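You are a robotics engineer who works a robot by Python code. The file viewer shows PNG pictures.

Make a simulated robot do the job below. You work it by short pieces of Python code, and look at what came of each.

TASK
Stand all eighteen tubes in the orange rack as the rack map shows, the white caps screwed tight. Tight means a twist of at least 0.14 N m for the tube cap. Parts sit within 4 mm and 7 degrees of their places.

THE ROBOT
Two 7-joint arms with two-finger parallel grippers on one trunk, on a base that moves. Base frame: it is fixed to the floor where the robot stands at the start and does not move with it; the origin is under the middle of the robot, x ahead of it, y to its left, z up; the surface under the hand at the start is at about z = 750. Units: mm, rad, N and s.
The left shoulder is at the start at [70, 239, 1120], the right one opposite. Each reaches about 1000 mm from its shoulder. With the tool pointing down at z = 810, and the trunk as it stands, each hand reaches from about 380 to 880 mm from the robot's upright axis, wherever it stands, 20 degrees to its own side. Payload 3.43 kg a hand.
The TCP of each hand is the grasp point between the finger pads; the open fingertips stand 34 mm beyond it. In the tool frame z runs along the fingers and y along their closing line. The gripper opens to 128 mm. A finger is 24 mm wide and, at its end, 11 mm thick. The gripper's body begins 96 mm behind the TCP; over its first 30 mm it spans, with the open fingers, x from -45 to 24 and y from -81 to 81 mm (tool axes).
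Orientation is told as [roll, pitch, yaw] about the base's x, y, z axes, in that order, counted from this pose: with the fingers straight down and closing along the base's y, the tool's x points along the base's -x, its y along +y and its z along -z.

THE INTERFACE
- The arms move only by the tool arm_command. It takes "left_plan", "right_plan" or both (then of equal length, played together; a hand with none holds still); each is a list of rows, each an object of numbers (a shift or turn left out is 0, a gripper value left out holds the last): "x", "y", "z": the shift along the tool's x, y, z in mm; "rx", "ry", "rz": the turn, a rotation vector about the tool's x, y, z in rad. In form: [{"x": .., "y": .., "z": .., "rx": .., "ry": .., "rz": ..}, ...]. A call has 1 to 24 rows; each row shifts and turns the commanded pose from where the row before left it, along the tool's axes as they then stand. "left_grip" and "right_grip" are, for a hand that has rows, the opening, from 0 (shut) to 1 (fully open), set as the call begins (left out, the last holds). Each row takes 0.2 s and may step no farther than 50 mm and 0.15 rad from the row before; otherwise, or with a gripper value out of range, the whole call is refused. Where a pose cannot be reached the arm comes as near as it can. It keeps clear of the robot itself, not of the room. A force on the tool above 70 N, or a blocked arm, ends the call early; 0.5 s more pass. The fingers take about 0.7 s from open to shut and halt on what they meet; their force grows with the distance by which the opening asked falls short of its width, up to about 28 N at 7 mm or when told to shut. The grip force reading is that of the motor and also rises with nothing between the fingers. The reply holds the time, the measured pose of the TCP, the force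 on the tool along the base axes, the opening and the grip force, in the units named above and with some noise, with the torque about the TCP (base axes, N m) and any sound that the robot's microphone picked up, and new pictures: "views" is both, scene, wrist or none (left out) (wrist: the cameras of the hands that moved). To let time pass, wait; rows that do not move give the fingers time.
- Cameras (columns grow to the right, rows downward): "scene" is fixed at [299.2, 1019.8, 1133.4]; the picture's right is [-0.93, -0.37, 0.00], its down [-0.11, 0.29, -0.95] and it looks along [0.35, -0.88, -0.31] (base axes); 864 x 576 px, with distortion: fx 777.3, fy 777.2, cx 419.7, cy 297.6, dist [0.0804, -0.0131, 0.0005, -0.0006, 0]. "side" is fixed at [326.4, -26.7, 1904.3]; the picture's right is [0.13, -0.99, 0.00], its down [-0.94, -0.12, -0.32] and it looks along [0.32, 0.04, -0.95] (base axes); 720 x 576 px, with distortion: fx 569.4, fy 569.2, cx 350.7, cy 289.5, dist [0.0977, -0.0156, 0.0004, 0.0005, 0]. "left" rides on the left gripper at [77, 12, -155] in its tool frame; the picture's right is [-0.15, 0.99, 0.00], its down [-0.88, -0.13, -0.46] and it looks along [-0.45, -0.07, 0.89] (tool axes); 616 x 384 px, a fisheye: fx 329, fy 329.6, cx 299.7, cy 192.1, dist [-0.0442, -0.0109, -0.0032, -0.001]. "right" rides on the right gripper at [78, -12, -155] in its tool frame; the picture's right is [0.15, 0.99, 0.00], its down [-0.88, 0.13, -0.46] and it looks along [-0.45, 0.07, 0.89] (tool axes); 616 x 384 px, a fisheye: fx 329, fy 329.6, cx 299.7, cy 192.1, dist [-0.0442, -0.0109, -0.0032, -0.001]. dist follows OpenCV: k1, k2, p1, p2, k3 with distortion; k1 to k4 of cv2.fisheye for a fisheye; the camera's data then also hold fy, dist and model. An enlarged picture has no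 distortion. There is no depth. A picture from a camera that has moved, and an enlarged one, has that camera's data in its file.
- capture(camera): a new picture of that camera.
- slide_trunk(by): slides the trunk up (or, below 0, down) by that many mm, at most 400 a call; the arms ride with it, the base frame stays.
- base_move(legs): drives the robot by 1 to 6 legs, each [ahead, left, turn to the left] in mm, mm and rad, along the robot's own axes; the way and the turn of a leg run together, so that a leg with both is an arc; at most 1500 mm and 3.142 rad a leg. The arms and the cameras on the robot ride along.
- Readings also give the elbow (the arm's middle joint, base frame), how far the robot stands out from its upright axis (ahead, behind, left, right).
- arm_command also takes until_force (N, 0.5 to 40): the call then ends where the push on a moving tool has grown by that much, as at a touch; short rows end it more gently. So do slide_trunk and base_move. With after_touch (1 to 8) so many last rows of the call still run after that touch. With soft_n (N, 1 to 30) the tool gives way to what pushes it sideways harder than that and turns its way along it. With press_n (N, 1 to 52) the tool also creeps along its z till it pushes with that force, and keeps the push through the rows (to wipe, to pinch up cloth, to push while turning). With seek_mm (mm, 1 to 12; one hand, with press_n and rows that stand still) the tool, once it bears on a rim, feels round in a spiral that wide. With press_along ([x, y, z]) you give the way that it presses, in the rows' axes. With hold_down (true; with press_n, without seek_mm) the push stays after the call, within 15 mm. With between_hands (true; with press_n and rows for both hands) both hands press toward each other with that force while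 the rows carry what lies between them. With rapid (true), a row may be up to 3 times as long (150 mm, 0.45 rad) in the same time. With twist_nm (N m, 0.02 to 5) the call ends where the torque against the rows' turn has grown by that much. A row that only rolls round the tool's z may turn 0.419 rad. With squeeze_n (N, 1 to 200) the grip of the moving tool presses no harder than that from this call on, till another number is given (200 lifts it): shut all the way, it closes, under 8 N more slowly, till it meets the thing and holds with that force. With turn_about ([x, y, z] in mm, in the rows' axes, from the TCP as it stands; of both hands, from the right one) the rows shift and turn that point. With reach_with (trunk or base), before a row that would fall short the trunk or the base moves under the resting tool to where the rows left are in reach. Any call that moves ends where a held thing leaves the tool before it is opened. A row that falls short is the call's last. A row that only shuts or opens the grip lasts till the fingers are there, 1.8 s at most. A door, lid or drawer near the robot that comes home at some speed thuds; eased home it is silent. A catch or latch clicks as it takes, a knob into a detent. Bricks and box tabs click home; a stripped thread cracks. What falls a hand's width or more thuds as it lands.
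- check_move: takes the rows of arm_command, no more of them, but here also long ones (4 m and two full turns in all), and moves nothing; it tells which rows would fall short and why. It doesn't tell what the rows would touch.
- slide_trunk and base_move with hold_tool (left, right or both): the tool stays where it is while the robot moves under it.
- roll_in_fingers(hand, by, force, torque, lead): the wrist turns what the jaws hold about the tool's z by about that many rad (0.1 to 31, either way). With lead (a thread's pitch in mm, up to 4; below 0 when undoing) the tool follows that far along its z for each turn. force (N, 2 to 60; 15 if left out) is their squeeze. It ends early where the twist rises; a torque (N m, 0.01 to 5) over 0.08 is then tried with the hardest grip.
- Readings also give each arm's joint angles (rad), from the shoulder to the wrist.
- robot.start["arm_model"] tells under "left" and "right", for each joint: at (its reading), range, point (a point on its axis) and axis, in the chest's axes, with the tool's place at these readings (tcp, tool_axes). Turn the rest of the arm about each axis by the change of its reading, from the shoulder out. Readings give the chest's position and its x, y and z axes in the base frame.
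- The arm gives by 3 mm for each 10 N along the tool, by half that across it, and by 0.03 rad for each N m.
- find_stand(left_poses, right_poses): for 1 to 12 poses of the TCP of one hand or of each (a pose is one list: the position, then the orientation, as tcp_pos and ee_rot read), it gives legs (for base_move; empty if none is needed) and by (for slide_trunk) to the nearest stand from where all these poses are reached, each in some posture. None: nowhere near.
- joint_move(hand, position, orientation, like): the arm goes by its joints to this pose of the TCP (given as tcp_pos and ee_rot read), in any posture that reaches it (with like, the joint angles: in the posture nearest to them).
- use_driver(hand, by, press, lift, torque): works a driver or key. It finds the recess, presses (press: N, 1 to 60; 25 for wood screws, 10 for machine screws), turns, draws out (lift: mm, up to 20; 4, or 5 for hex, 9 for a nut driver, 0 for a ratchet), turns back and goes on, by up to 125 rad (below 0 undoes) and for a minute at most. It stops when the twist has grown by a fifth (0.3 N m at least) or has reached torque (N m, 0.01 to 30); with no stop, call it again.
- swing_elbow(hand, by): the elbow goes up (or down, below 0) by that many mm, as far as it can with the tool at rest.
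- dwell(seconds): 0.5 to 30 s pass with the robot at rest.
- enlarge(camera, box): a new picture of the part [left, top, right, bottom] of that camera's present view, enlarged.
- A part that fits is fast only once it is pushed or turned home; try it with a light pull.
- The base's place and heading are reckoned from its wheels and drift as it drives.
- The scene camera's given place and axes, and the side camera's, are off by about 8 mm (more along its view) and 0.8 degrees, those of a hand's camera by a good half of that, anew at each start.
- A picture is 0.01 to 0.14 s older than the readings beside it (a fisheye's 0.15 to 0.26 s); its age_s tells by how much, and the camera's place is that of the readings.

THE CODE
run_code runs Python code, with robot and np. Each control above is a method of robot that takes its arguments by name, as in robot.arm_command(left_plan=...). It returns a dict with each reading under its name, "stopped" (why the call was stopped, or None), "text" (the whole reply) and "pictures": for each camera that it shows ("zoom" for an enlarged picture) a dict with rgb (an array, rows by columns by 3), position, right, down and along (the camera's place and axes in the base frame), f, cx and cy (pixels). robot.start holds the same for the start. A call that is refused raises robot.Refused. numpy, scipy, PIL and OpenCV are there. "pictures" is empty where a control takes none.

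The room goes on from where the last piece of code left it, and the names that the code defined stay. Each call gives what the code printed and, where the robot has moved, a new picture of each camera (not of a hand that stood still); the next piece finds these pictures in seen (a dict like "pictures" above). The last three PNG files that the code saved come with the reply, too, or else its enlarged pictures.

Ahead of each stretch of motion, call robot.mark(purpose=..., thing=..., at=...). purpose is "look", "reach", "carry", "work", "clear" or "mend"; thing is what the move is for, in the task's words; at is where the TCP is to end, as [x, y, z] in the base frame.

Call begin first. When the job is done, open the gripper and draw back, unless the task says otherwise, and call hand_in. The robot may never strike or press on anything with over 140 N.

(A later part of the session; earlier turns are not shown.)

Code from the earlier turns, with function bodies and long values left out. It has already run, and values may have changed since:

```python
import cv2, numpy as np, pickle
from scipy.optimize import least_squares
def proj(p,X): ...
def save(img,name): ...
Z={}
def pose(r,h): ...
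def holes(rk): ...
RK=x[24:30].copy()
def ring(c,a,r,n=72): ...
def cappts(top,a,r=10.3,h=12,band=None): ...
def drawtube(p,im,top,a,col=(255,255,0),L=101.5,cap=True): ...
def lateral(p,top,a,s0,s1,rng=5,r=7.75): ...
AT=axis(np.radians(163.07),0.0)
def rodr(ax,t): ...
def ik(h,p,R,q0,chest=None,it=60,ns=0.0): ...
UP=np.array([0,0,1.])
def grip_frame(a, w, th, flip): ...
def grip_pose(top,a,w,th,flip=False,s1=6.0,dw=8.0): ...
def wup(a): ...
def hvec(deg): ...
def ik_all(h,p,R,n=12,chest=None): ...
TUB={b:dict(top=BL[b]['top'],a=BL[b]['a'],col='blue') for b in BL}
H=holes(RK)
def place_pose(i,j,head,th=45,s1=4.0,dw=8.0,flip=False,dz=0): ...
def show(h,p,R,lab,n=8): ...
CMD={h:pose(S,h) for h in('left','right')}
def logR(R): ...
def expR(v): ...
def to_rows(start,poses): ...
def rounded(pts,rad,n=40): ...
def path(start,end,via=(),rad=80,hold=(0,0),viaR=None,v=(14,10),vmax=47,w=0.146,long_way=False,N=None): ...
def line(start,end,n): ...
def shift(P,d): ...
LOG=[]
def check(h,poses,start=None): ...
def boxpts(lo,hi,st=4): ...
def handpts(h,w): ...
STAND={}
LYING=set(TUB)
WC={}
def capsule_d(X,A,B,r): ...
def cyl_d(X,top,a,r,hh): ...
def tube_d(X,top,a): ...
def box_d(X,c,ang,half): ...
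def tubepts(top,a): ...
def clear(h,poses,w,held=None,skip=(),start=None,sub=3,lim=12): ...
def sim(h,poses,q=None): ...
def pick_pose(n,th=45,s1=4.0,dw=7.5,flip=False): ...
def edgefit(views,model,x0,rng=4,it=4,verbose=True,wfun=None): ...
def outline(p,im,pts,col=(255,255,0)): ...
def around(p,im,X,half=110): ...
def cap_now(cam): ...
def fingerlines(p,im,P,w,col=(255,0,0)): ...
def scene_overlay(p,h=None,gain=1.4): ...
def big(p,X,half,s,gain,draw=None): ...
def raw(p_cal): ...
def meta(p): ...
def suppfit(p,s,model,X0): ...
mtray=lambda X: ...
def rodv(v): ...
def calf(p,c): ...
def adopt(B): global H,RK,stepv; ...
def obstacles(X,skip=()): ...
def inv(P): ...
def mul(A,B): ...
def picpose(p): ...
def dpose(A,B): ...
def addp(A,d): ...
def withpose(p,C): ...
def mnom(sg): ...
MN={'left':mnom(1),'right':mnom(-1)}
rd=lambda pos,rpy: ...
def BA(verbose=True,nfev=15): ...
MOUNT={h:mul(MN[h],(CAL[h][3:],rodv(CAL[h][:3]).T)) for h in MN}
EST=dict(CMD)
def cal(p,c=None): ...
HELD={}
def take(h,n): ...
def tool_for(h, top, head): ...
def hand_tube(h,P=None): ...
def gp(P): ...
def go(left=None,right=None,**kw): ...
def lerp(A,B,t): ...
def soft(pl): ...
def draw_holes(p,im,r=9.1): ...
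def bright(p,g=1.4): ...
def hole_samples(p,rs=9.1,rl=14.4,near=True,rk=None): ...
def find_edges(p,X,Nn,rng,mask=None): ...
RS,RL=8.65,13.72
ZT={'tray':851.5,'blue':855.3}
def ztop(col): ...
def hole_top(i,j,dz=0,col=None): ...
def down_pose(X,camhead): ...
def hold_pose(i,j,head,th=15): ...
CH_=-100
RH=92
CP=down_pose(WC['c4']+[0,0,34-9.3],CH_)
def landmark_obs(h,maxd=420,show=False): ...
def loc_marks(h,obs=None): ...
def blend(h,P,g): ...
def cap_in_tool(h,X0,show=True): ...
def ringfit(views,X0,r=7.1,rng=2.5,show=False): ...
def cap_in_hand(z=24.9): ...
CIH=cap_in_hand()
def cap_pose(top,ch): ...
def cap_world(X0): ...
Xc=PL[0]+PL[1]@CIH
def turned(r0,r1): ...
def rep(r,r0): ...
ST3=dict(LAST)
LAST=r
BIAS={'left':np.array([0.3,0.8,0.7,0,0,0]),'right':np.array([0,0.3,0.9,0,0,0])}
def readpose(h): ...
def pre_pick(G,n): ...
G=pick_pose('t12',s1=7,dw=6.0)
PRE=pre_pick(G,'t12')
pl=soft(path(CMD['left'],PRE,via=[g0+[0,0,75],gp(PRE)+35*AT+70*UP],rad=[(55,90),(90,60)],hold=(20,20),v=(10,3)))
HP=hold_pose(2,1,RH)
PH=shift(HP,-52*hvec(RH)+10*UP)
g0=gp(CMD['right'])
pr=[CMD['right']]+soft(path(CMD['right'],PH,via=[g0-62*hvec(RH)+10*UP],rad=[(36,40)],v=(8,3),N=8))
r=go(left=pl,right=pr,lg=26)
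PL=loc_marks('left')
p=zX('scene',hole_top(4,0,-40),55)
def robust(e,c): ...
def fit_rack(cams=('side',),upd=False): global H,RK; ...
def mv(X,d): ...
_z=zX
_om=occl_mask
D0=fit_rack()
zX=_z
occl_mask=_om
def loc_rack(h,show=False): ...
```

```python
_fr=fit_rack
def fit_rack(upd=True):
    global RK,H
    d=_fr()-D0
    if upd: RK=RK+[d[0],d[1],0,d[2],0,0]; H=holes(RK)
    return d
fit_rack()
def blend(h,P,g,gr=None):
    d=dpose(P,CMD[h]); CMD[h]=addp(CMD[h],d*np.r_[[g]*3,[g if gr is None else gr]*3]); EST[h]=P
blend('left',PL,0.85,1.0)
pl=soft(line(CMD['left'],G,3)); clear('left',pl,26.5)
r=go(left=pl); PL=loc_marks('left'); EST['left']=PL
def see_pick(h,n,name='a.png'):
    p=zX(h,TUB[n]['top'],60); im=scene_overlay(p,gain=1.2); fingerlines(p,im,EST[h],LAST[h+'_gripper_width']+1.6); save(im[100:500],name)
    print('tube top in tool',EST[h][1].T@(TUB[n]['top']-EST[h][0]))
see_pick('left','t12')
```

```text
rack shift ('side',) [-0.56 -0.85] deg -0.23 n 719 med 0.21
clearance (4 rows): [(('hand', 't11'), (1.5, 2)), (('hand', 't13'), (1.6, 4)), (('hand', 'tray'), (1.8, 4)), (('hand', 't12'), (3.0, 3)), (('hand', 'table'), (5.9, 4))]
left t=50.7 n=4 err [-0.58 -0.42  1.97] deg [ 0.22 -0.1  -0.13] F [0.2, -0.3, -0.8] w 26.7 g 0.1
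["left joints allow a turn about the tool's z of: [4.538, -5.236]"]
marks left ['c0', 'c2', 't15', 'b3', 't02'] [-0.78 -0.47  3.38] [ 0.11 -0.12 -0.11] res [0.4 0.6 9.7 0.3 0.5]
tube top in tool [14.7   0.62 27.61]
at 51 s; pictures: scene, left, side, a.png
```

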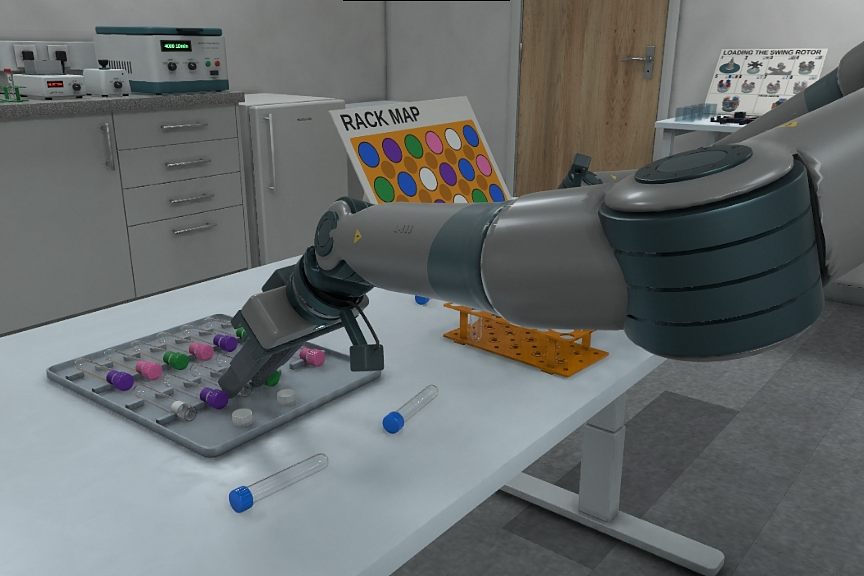

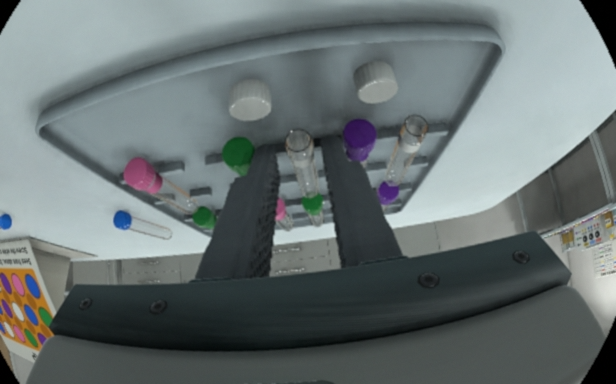

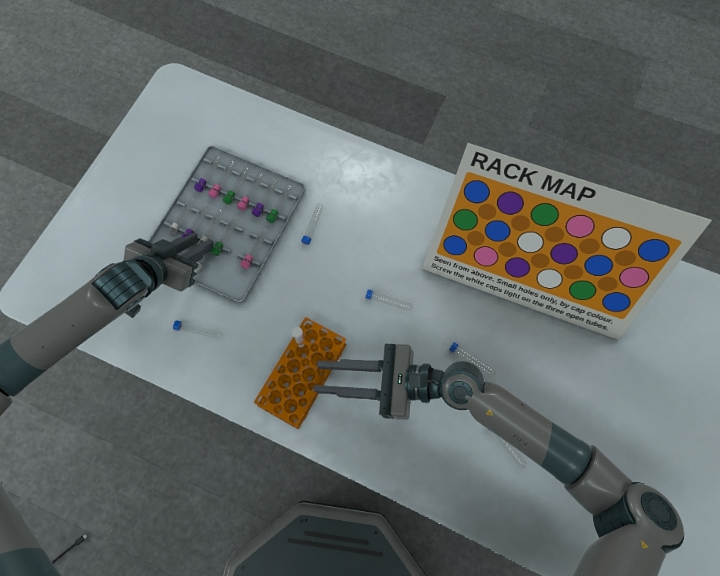

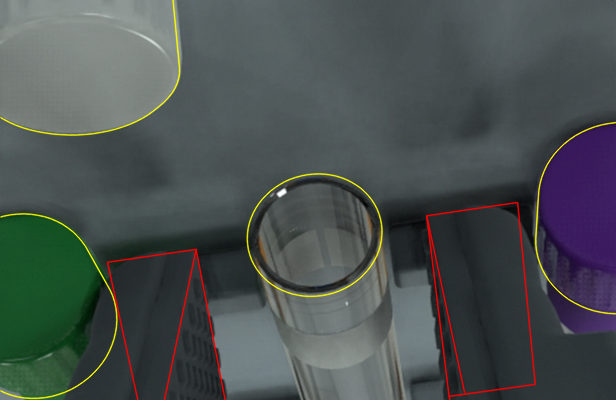

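```python
print(dpose(readpose('left'),CMD['left']), [ [l for l in t_.split('\n') if l.startswith(('chest pos','trunk'))] for t_ in LOG[-6:]])
blend('left',PL,0.75,0.5)
r=go(left=[G]); PL=loc_marks('left'); EST['left']=PL; print(dpose(readpose('left'),CMD['left'])); see_pick('left','t12')
```

```text
[-0.57 -1.13  0.83  0.   -0.   -0.  ] [['trunk travel left (down, up): [-600.0, 340.0]', 'chest position: [3.6, 0.8, 1120.0]'], ['trunk travel left (down, up): [-600.0, 340.0]', 'chest position: [3.6, 0.8, 1120.0]'], ['trunk travel left (down, up): [-598.0, 342.0]', 'chest position: [5.1, -0.1, 1116.7]'], ['trunk travel left (down, up): [-598.0, 342.0]', 'chest position: [5.1, -0.1, 1116.8]'], ['trunk travel left (down, up): [-598.0, 342.0]', 'chest position: [4.1, 1.4, 1116.9]'], ['trunk travel left (down, up): [-598.0, 342.0]', 'chest position: [5.1, 1.3, 1118.2]']]
left t=51.2 n=1 err [ 1.32 -1.52 -0.13] deg [ 0.22 -0.1  -0.13] F [-0.2, 1.1, 0.2] w 26.7 g 0.1
["left joints allow a turn about the tool's z of: [4.538, -5.236]"]
marks left ['c0', 'c2', 't15', 'b3', 't02'] [-0.56 -1.11  1.25] [ 0.11 -0.05 -0.05] res [0.2 0.2 0.6 0.4 0.4]
[ 1.01 -1.66 -1.46  0.   -0.   -0.  ]
tube top in tool [13.45  1.17 25.84]
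at 51 s; pictures: scene, side, a.png
```

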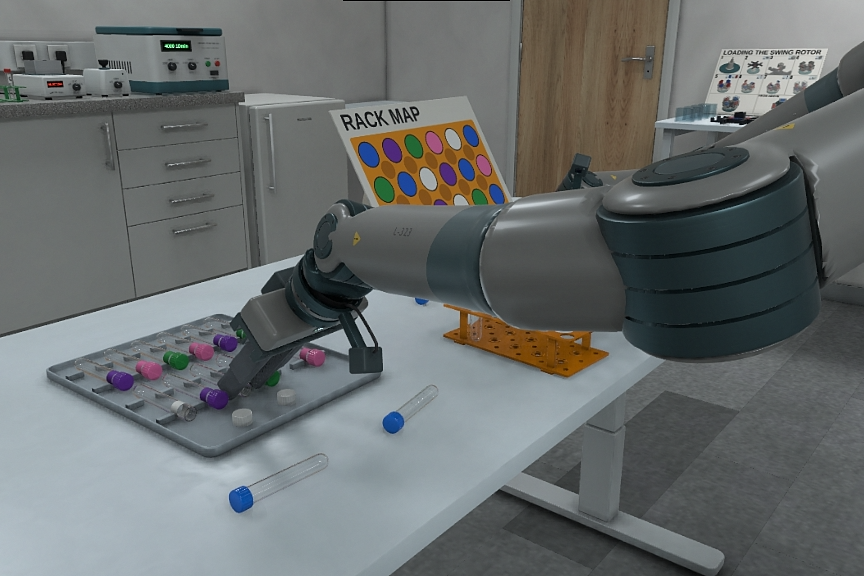

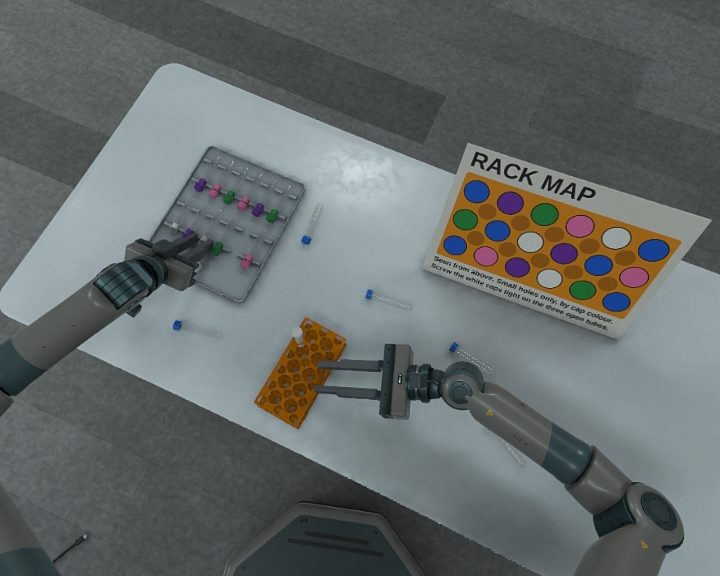

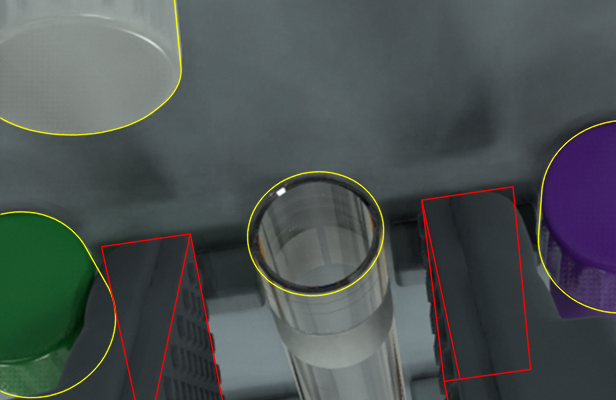

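```python
blend('left',PL,0.75,0.5)
r=go(left=[G],lg=0); EST['left']=G; PL=loc_marks('left'); EST['left']=PL
def take(h,n):
    t=TUB[n]; p,R=EST[h]; top=R.T@(t['top']-p); a=R.T@t['a']; print('before centring',top,a); top[1]=0; a[1]=0; HELD[h]=(top,a/np.linalg.norm(a)); LYING.discard(n)
take('left','t12'); blend('left',PL,0.5)
def carry(h,i,j,col,head,dz=55,over=62,N=None,long_way=False):
    HOV=tool_for(h,np.r_[H[i,j,:2],ZT[col]+dz],head); g0=gp(CMD[h]); g1=gp(HOV)
    pl=soft(path(CMD[h],HOV,via=[g0+[0,0,160],g1+[0,0,over]],rad=[(135,90),(70,over-12)],hold=(22,over*0.6),v=(10,3),N=N,long_way=long_way))
    return pl
pl=carry('left',2,1,'open',-128); clear('left',pl,16,HELD['left'],lim=20); sim('left',pl); print(check('left',pl))
robot.mark(purpose='carry',thing='second open tube to its hole in the rack',at=(pl[-1][0]-[0,0,55]).tolist())
r=go(left=pl)
def hover_check(h,i,j,name='a.png',cams=('scene',)):
    fit_rack(); P=loc_rack(h); EST[h]=P; top,a=hand_tube(h); print('tip - hole',top-92*a-H[i,j],'lean',a[:2]*57.3); ims=[]
    for cam in (h,)+tuple(cams):
        p=zX(cam,top-70*a,55); im=bright(p,1.25); outline(p,im,ring(H[i,j],UP,RS),(0,255,255)); drawtube(p,im,top,a,cap=False,L=98.2); ims.append(around(p,im,top-(70 if cam==h else 65)*a,220)[:,60:380])
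        if cam!=h: print(cam,[np.round(lateral(p,top,a,s,s+14,rng=4,r=7.5)[:2],2).tolist() for s in(32,52,74)],lateral(p,top,a,74,88)[2])
    save(np.hstack(ims),name); return P
PL=hover_check('left',2,1,cams=('scene','right'))
```

```text
left t=51.8 n=1 err [ 0.72  0.28 -0.83] deg [ 0.14 -0.08 -0.21] F [-0.2, 0.6, -0.5] w 14.5 g 28.1
["left joints allow a turn about the tool's z of: [4.538, -5.236]"]
marks left ['c0', 'c2', 't15', 't05', 'b3', 't11'] [ 1.16 -0.41 -0.79] [ 0.09 -0.01 -0.04] res [0.4 0.4 0.2 0.8 0.5 0.3]
before centring [13.01  0.02 23.38] [ 0.71 -0.   -0.71]
clearance (18 rows): [(('tube', 'tray'), (6.7, 1)), (('hand', 't13'), (6.8, 1)), (('hand', 't11'), (6.9, 1)), (('tube', 'rack'), (7.3, 18)), (('hand', 'tray'), (7.5, 1)), (('tube', 'table'), (10.8, 1)), (('hand', 'table'), (11.6, 1)), (('tube', 't13'), (18.2, 1)), (('tube', 't11'), (18.3, 1)), (('tube', 't02'), (19.0, 1))]
sim end q [ 1.42  0.76 -1.44  1.69  2.23 -1.41  1.78] margin (0.37, 10) err 0.0
every row is in reach
left t=55.8 n=18 err [ 0.9   0.38 -0.52] deg [-0.07  0.21  0.07] F [-0.5, -0.7, -0.8] w 14.4 g 28.0
["left joints allow a turn about the tool's z of: [5.061, -1.745]"]
rack shift ('side',) [-0.15 -0.12] deg 0.08 n 592 med 0.21
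loc left [-0.19 -1.39 -0.69] [-0.04  0.24  0.13] n 84 med 0.14 | read [ 0.87 -0.84 -1.73] [-0.01  0.27  0.12]
tip - hole [-0.51 -1.47 16.67] lean [0.24 0.04]
scene [[1.25, 10.88], [1.25, 11.63], [0.75, 11.82]] [ 0.97  0.22 -0.  ]
right [[0.55, 25.0], [0.45, 25.0], [1.9, 6.76]] [-1.    0.05  0.  ]
at 56 s; pictures: scene, left, side, a.png
```

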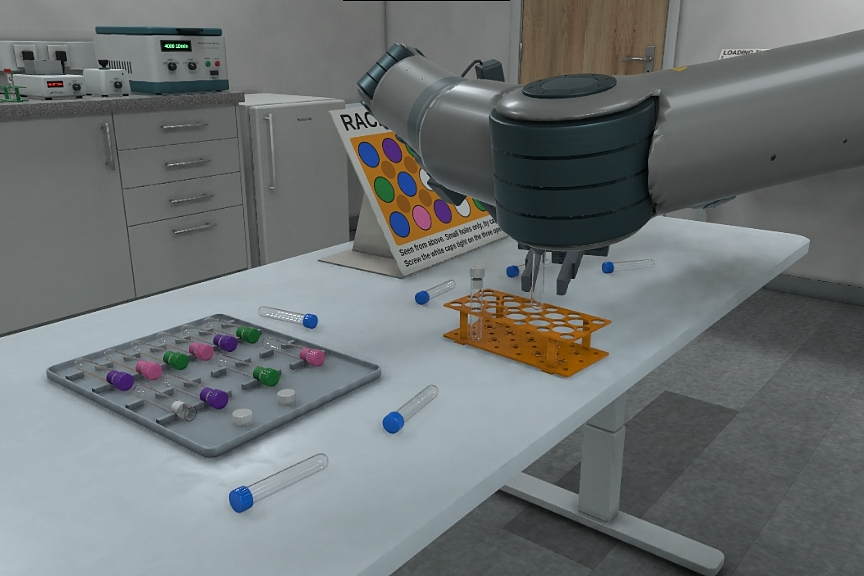

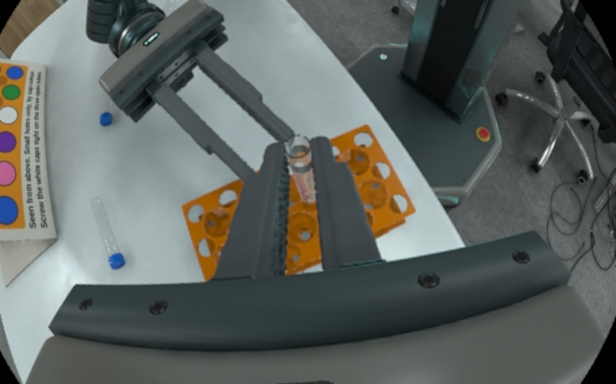

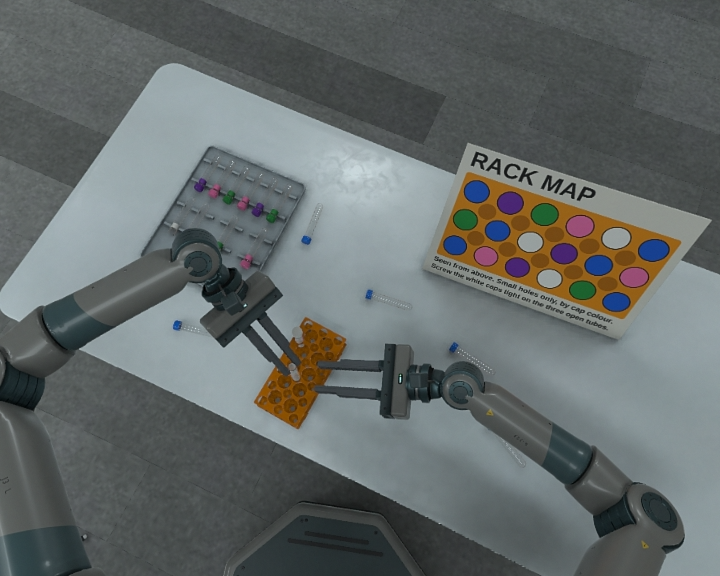

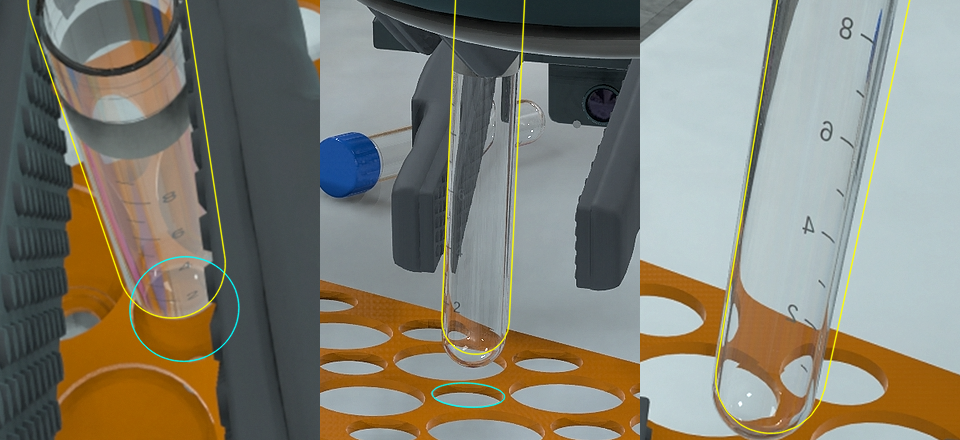

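```python
EST['right']=loc_rack('right')
top,a=hand_tube('left')
M1,im=ringfit([zX('side',top,50),zX('left',top,50)],top+[0,0,-1.0],r=7.25,rng=2,show=True); print('mouth - hole',M1-H[2,1])
tip=top-90.7*a; T=[cv2.resize(im,None,fx=0.5,fy=0.5)]
vs=[zX('scene',tip,50),zX('right',tip,50)]
def tipm(X,r=7.6): return np.vstack([ring(X+25*UP,UP,r)]+[ring(X-UP*r*np.sin(t),UP,r*np.cos(t)) for t in np.linspace(0,np.pi/2,10)])
T2=[]
for p,half,s in((vs[0],75,4),(vs[1],150,2)):
    q=big(p,tip,half,s,1.3); im=q['rgb']; outline(q,im,tipm(np.r_[H[2,1,:2],tip[2]-2])); T2.append(im)
save(np.vstack([cv2.resize(T[0],(1200,600)),np.hstack(T2)])[150:],'a.png')
```

```text
loc right [ 0.27 -0.14 -0.18] [ 0.24  0.3  -0.17] n 181 med 0.08 | read [ 0.39 -0.77 -0.41] [ 0.31  0.36 -0.09]
mouth [511.35 108.73 903.21] offset [ 0.17  0.12 -1.69] r 7.25
mouth - hole [  0.05  -1.29 105.98]
at 56 s; pictures: a.png
```

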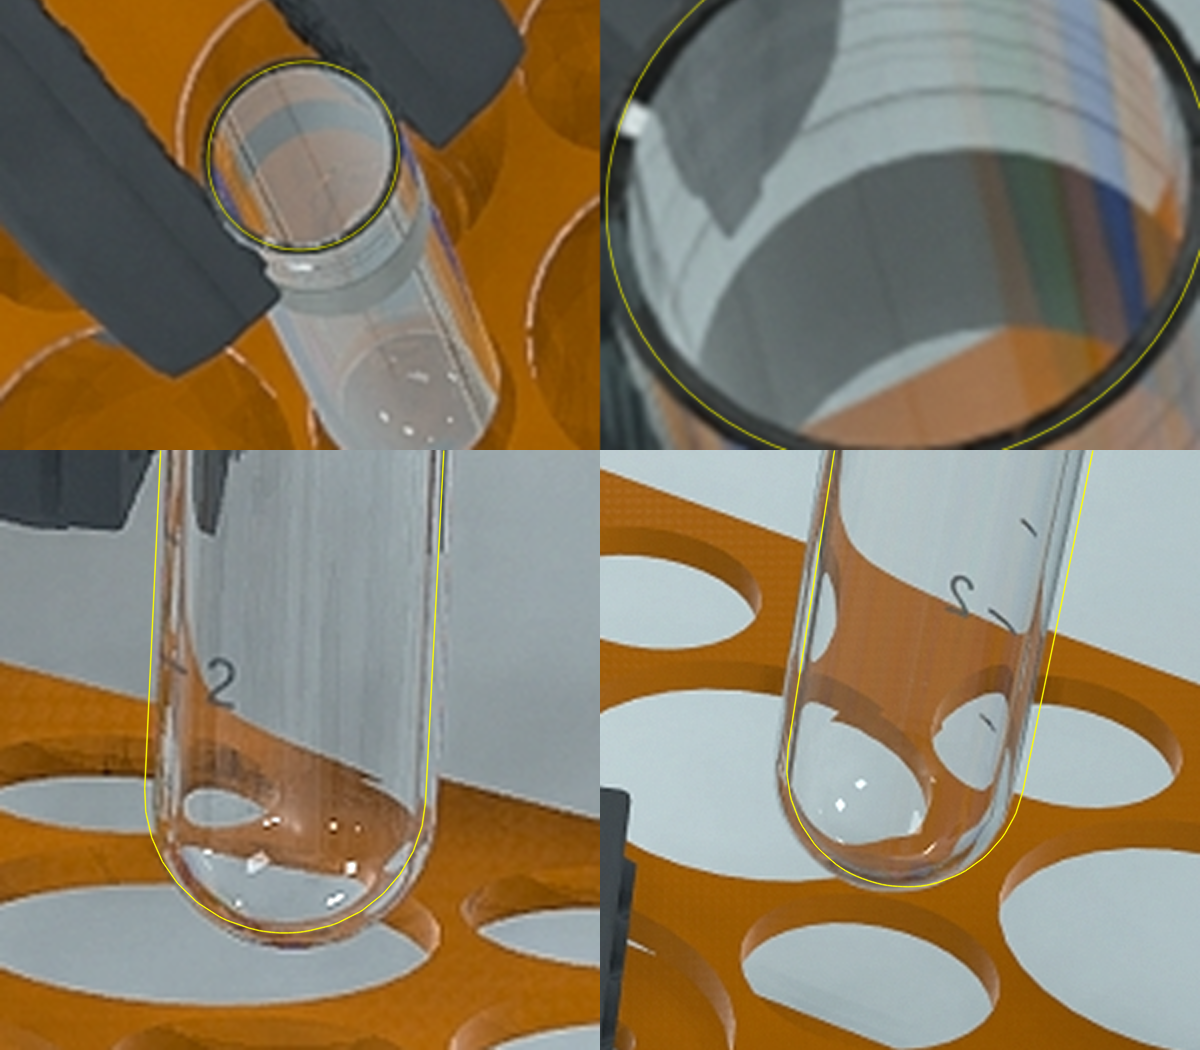

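```python
def set_held(h,top,a):
    p,R=EST[h]; HELD[h]=(R.T@(top-p),R.T@(a/np.linalg.norm(a)))
tipw=np.r_[H[2,1,:2]+[-0.65,0.4],tip[2]-2.7]; set_held('left',M1,M1-tipw); print(HELD['left'])
ZT['open']=852.0
def insert(h,i,j,col,head,gain=0.6,dz=0.3,**kw):
    blend(h,EST[h],gain)
    T=tool_for(h,np.r_[H[i,j,:2],ZT[col]+dz],head); d=CMD[h][0][2]-T[0][2]
    zs=[d-5,d-13]+list(np.linspace(d-13,5,max(2,int(np.ceil((d-18)/15))+1))[1:])+[1.2,0]
    pl=[lerp(shift(CMD[h],[0,0,-5]),shift(T,[0,0,zs[0]]),0.8)]+[shift(T,[0,0,z]) for z in zs[1:]]
    return go(**{h:pl},**kw)
r=insert('left',2,1,'open',-128); print(r['left_wrist_torque'])
fit_rack(); PL=loc_rack('left'); EST['left']=PL; top,a=hand_tube('left'); print('top - seat',top-hole_top(2,1,0,'open'))
p=zX('scene',top-60*a,50); save(big(p,top-85*a,100,3,1.4)['rgb'],'a.png')
```

```text
(array([10.97, -0.07, 25.13]), array([ 0.72, -0.01, -0.7 ]))
left t=57.4 n=7 err [1.58 1.96 1.63] deg [0.04 0.16 0.1 ] F [0.0, -0.2, 2.3] w 14.4 g 28.2
["left joints allow a turn about the tool's z of: [4.887, -1.745]"]
[-0.09, 0.06, 0.01]
rack shift ('side',) [ 1.91 -1.16] deg 0.14 n 570 med 0.21
loc left [ 1.18 -0.64  1.37] [-0.    0.13  0.2 ] n 97 med 0.23 | read [1.49 0.86 0.18] [0.06 0.16 0.18]
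top - seat [-0.77  0.39  0.4 ]
at 57 s; pictures: scene, left, side, a.png
```

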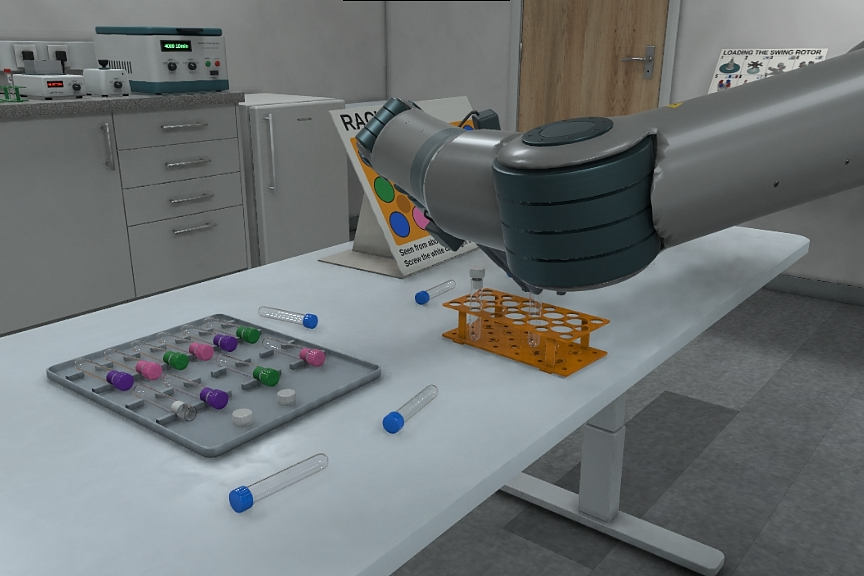

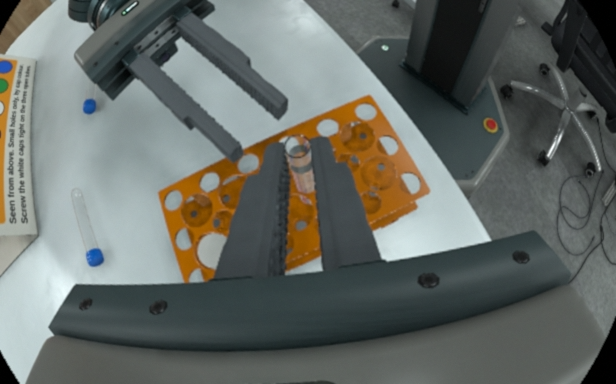

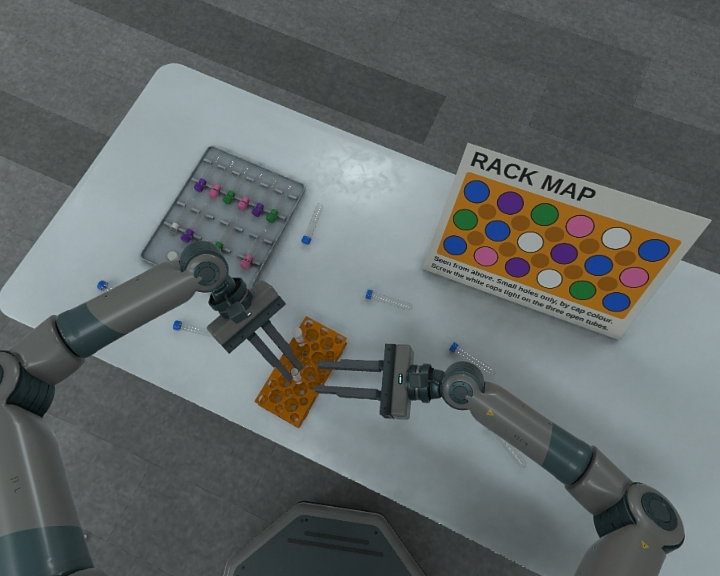

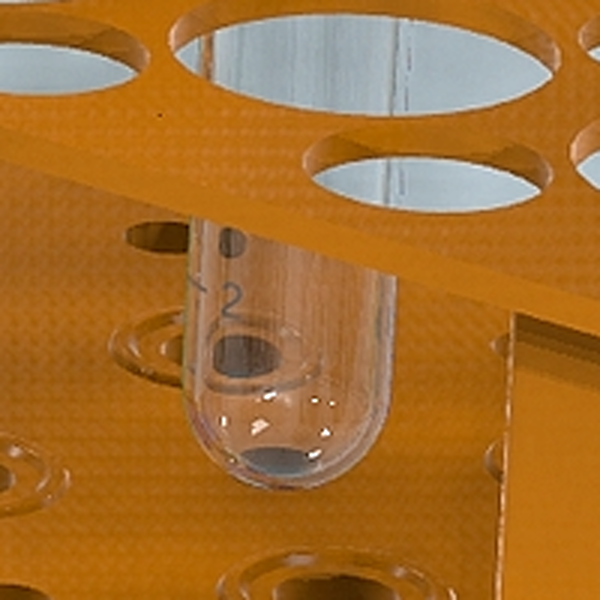

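```python
def to_cap_and_hold(i,j,cn):
    global CP,HP
    robot.mark(purpose='clear',thing='open tube standing in the rack',at=CMD['left'][0].tolist())
    blend('left',EST['left'],0.5)
    r=go(left=[CMD['left']],lg=30); HELD['left']=None; STAND[i,j]='open'
    fit_rack(); PR=loc_rack('right'); blend('right',PR,0.6)
    CP=down_pose(WC[cn]+[0,0,34-9.3],CH_); PC=shift(CP,[0,0,22])
    g0=gp(CMD['left']); pl=soft(path(CMD['left'],PC,via=[g0-55*CMD['left'][1][:,2]+[0,0,30],gp(PC)+[0,0,100]],rad=[(45,90),(90,70)],hold=(22,20),v=(10,3),N=12))
    HP=hold_pose(i,j,RH)
    pr=[CMD['right']]*5+soft(path(CMD['right'],HP,via=[gp(HP)-22*hvec(RH)+1*UP],rad=22,v=(6,3),N=6))
    clear('left',pl,30); clear('right',pr,34)
    robot.mark(purpose='reach',thing='white cap (left hand) and open tube to hold it (right hand)',at=CP[0].tolist())
    return go(left=pl,right=pr)
def ztop(col): return ZT.get(col,ZT['tray'])
ZT['white']=855.0
r=to_cap_and_hold(2,1,'c2'); print(r['right_elbow'])
fit_rack(); PL=loc_marks('left'); PR=loc_rack('right'); EST['right']=PR
m0=hole_top(2,1); MO=ringfit([zX('right',m0,50),zX('side',m0,50)],m0); print('tube in right tool',PR[1].T@(0.6*MO+0.4*np.r_[H[2,1,:2],755]-PR[0]))
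```

```text
left t=57.9 n=1 err [ 1.29  1.78 -1.46] deg [-0.16  0.22  0.04] F [0.3, -0.9, -0.4] w 30.4 g 0.1
["left joints allow a turn about the tool's z of: [4.887, -1.745]"]
rack shift ('side',) [-0.1  -0.11] deg 0.07 n 564 med 0.22
loc right [ 0.14 -0.17 -0.04] [0.04 0.08 0.07] n 167 med 0.08 | read [ 0.3  -0.68 -0.39] [0.04 0.09 0.11]
clearance (13 rows): [(('hand', (2, 1)), (3.3, 1))]
clearance (12 rows): [(('hand', 'rack'), (4.0, 12)), (('hand', (2, 1)), (9.0, 12))]
left t=60.9 n=13 err [ 1.91  1.36 -2.02] deg [ 0.07  0.05 -0.13] F [0.4, 0.9, -0.8] w 30.4 g 0.1
right t=60.9 n=13 err [-1.32  0.32  1.69] deg [ 0.13 -0.29  0.09] F [0.1, -0.1, 0.3] w 34.4 g 0.1
["left joints allow a turn about the tool's z of: [4.887, -1.047]", "right joints allow a turn about the tool's z of: [6.109, -2.094]"]
[363.7, -447.0, 882.6]
rack shift ('side',) [ 0.02 -0.08] deg 0.05 n 539 med 0.22
marks left ['c0', 'c2', 't04', 't00', 't15', 't03', 't01', 't02', 't13', 'b2'] [ 1.29  1.32 -0.92] [ 0.06  0.03 -0.05] res [0.3 0.3 0.1 0.2 0.2 0.5 0.4 0.4 0.7 0.5]
loc right [-0.97  0.14  0.42] [ 0.04 -0.18  0.02] n 112 med 0.07 | read [-0.17 -0.17  0.48] [ 0.07 -0.28  0.02]
mouth [513.26 111.41 851.28] offset [-0.14  2.48 -0.72] r 7.27
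tube in right tool [-2.91  1.02 26.94]
at 61 s; pictures: scene, right, left, side, 393_zoom.png, 395_zoom.png, 396_zoom.png
```

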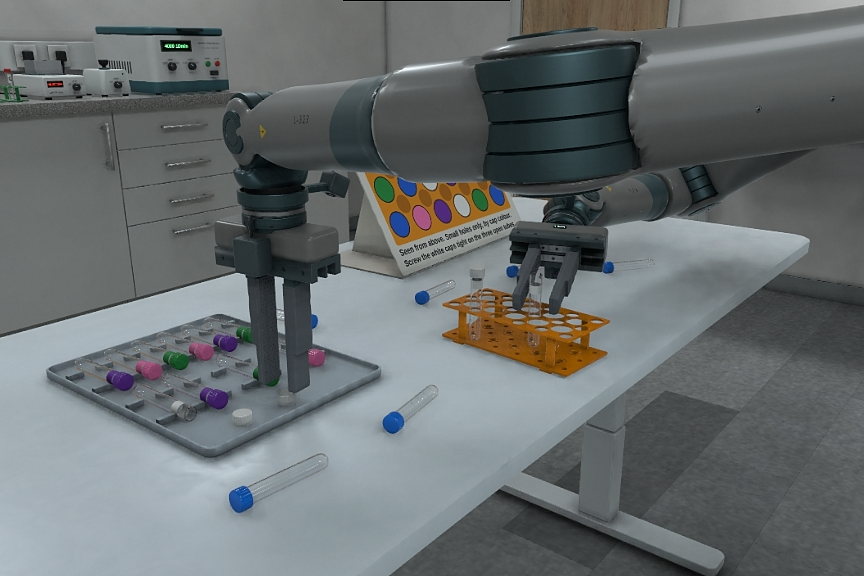

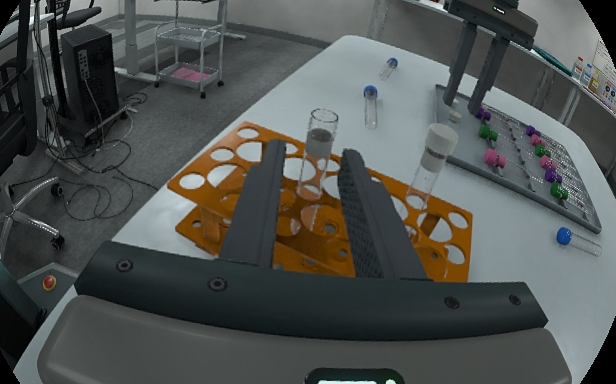

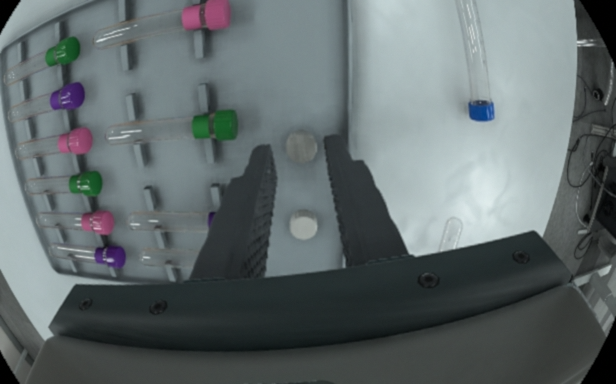

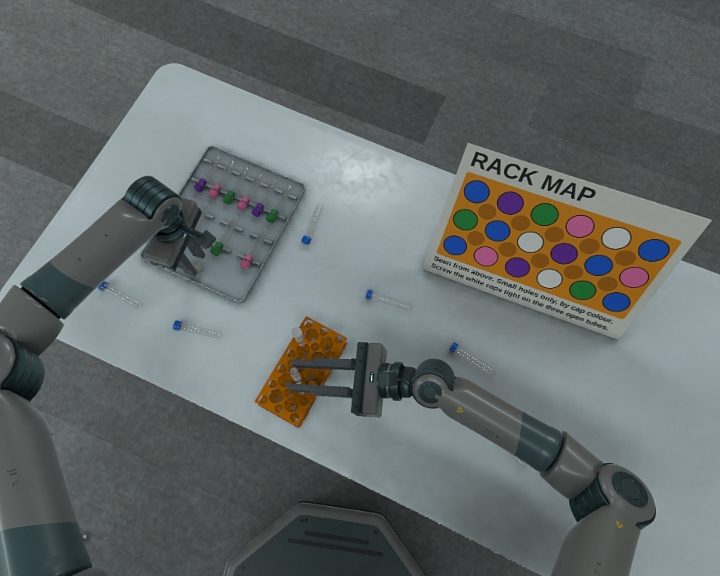

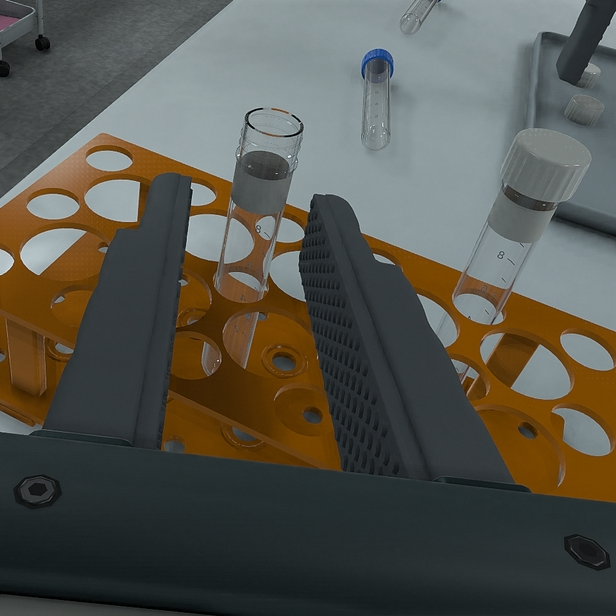

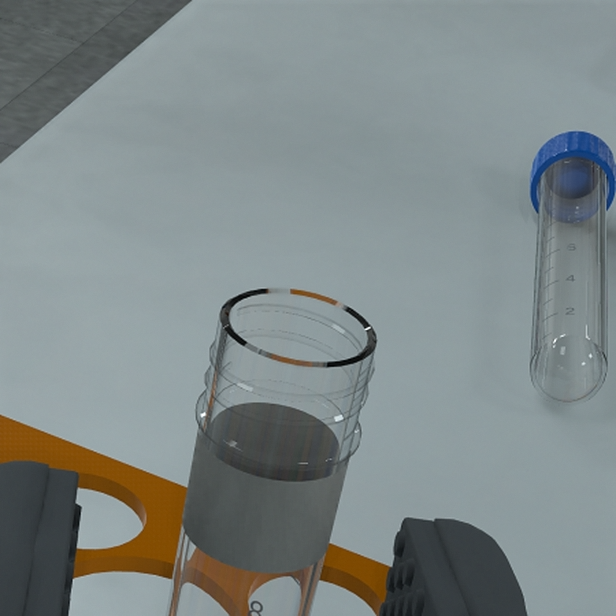

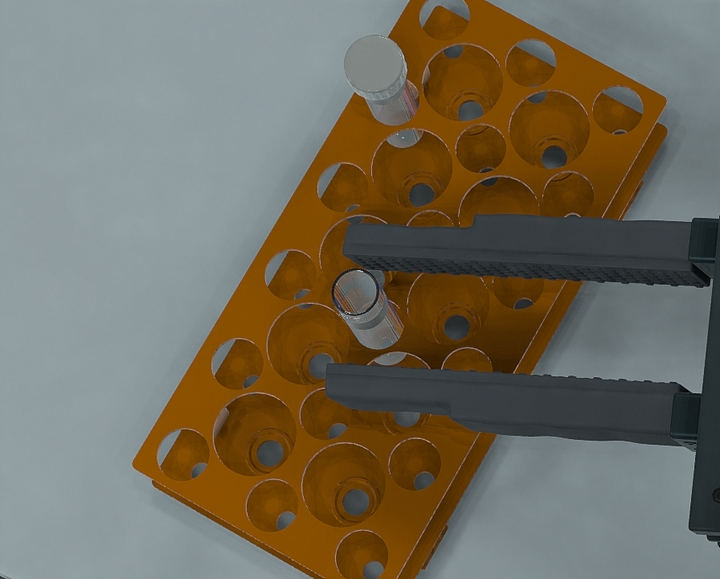

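```python
def grab_cap_and_tube(i,j,cn,PL,PR):
    global CIH,MO,AX
    blend('left',PL,0.75); blend('right',PR,0.6)
    r=go(left=soft(line(CMD['left'],CP,3)),right=[HP])
    PL=loc_marks('left'); EST['left']=PL; t=PL[1].T@(WC[cn]-PL[0]); print('cap in tool',t)
    blend('left',PL,0.5); adj=np.array([t[0],t[1],0]); tgt=(CMD['left'][0]+(0.8*PL[1]@adj if np.abs(adj).max()>0.7 else 0),CMD['left'][1])
    r=go(left=[tgt],right=[CMD['right']],lg=0,rg=0)
    EST['left']=PL; del WC[cn]; CIH=cap_in_hand(t[2])
    fit_rack(); EST['right']=loc_rack('right'); m0=hole_top(i,j)
    MO,im=ringfit([zX('right',m0,50),zX('side',m0,50)],m0+[0,1,-0.3],show=True); AX=MO-np.r_[H[i,j,:2],761.5]; AX/=np.linalg.norm(AX); print('lean deg',AX[:2]*57.3)
    save(np.hstack([cv2.resize(im,None,fx=0.5,fy=0.5),cv2.resize(bright(zX('left',CMD['left'][0]-[0,0,25],50)),(300,300))]),'a.png')
grab_cap_and_tube(2,1,'c2',PL,PR)
```

```text
left t=62.0 n=4 err [ 1.01 -0.24 -0.82] deg [ 0.18  0.03 -0.13] F [-0.4, 0.2, 1.1] w 30.4 g 0.1
right t=62.0 n=4 err [1.08 2.22 1.79] deg [ 0.13 -0.29  0.09] F [-0.3, -0.9, 0.7] w 34.4 g 0.1
["left joints allow a turn about the tool's z of: [4.887, -1.047]", "right joints allow a turn about the tool's z of: [6.109, -2.094]"]
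marks left ['c2', 't04', 't03', 't01', 't02', 't13', 'b2'] [ 0.5  -0.65 -1.07] [ 0.03 -0.08 -0.11] res [0.1 0.2 0.6 0.4 0.3 1.1 0.4]
cap in tool [-0.53  0.64 23.63]
left t=62.6 n=1 err [ 1.06  0.28 -0.78] deg [ 0.05  0.09 -0.07] F [-0.6, 0.3, -0.5] w 18.7 g 27.3
right t=62.6 n=1 err [1.18 2.32 1.79] deg [ 0.01 -0.19  0.25] F [-0.5, -0.3, 0.5] w 14.5 g 28.5
["left joints allow a turn about the tool's z of: [4.887, -1.047]", "right joints allow a turn about the tool's z of: [6.109, -2.094]"]
fit [-0.36 -0.26] med res 0.00
rack shift ('side',) [-0.13 -0.07] deg 0.05 n 560 med 0.22
loc right [0.03 0.73 0.4 ] [-0.   -0.05  0.1 ] n 115 med 0.07 | read [1.14 1.18 0.25] [ 0.   -0.09  0.1 ]
mouth [512.82 111.41 851.19] offset [-0.54  1.45 -0.51] r 7.27
lean deg [-0.35  1.57]
at 63 s; pictures: scene, right, left, side, a.png
```

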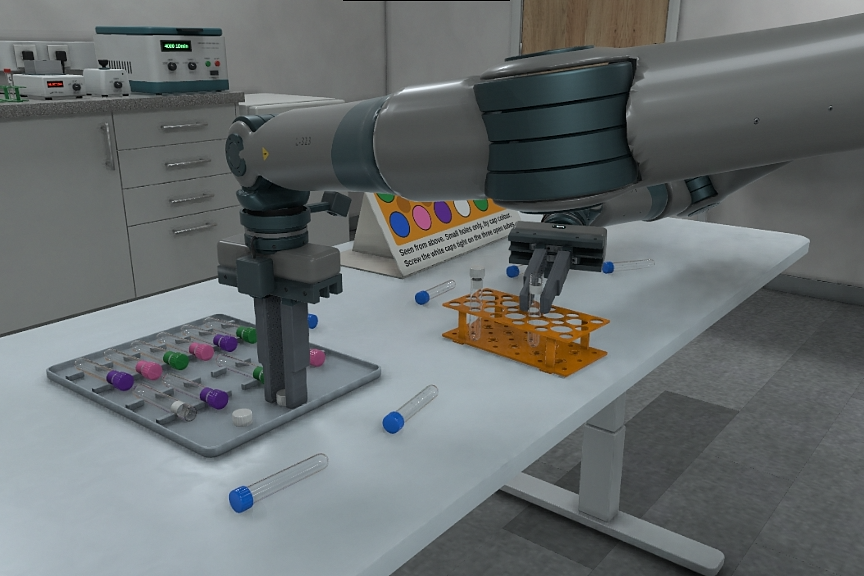

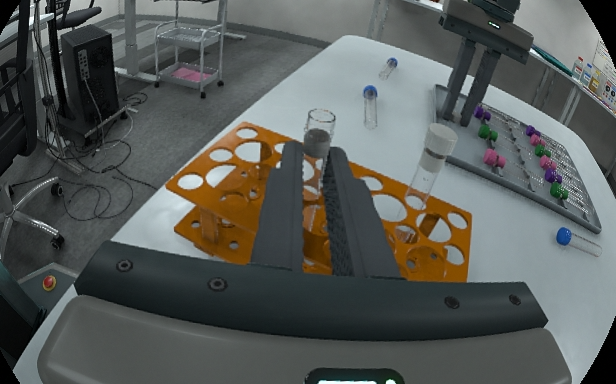

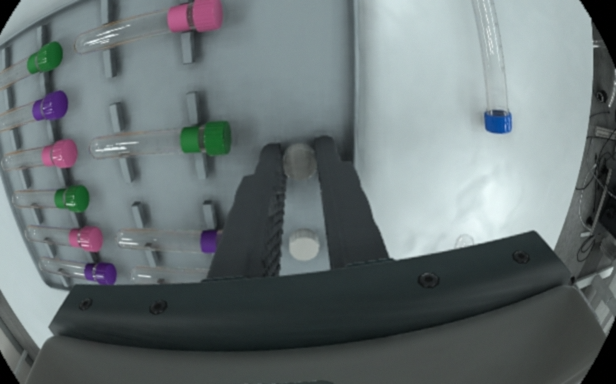

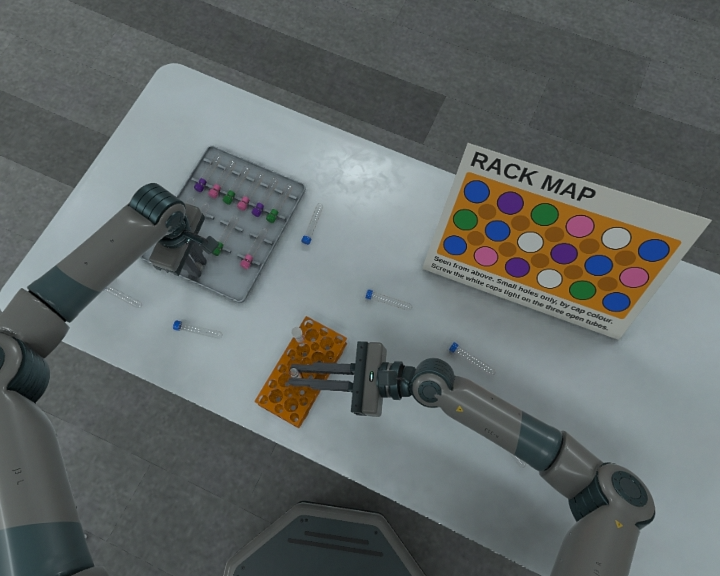

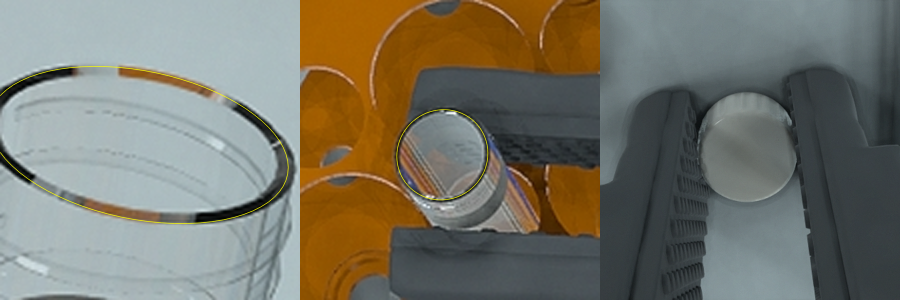

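```python
def cap_pose(top,ch):
    z=-AX; x=hvec(ch); x=x-z*(x@z); x/=np.linalg.norm(x); R=np.column_stack([x,np.cross(z,x),z]); return (top-R@CIH,R)
def carry_cap(i,j):
    HC=cap_pose(MO+(11.4+5.5)*AX,CH_); g0=gp(CMD['left']); g1=gp(HC)
    pl=soft(path(CMD['left'],HC,via=[g0+[0,0,140],g1+[0,0,50]],rad=[(120,90),(70,35)],v=(10,3)))
    pl=pl[:-2]+[shift(HC,[0,0,3.5]),shift(HC,[0,0,1]),HC] if pl[-3][0][2]-HC[0][2]>7 else pl
    clear('left',pl,19,skip=[(i,j)],lim=20); print(check('left',pl))
    robot.mark(purpose='carry',thing='white cap onto the open tube',at=(HC[0]-[0,0,11]).tolist())
    r=go(left=pl); print(r['left_joint angles'])
    PL=loc_rack('left'); EST['left']=PL; Xc=PL[0]+PL[1]@CIH; print('cap by hand - target',Xc-(MO+16.9*AX)); Xw=cap_world(Xc)
    return PL,Xc,Xw
def cap_pics(Xc,name='a.png'):
    ims=[]
    for cam,half in(('right',55),('scene',50)):
        p=zX(cam,Xc-[0,0,15],half); im=bright(p,1.3); outline(p,im,ring(MO,AX,7.3),(0,255,0)); outline(p,im,cappts(Xc,AX,9.75,11.3)); ims.append(around(p,im,Xc-[0,0,15],200))
    save(np.hstack(ims),name)
PL,Xc,Xw=carry_cap(2,1); cap_pics(Xc)
```

```text
clearance (15 rows): [(('hand', 'tray'), (7.0, 1)), (('hand', 'table'), (11.1, 1)), (('hand', 't13'), (19.0, 1))]
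every row is in reach
left t=66.7 n=15 err [1.15 0.09 0.09] deg [ 0.04 -0.08  0.06] F [-0.4, 1.2, 0.0] w 18.7 g 27.9
["left joints allow a turn about the tool's z of: [5.76, 0.0]"]
[1.595, 0.592, -1.559, 2.072, 1.592, -1.557, 2.876]
loc left [ 0.25 -0.38 -0.09] [ 0.06 -0.02  0.05] n 202 med 0.08 | read [ 1.5  -0.45 -0.58] [ 0.07 -0.08  0.13]
cap by hand - target [ 0.25 -0.36 -0.09]
cap by pictures [ 0.3  -0.23  0.76]
at 67 s; pictures: scene, left, side, a.png
```

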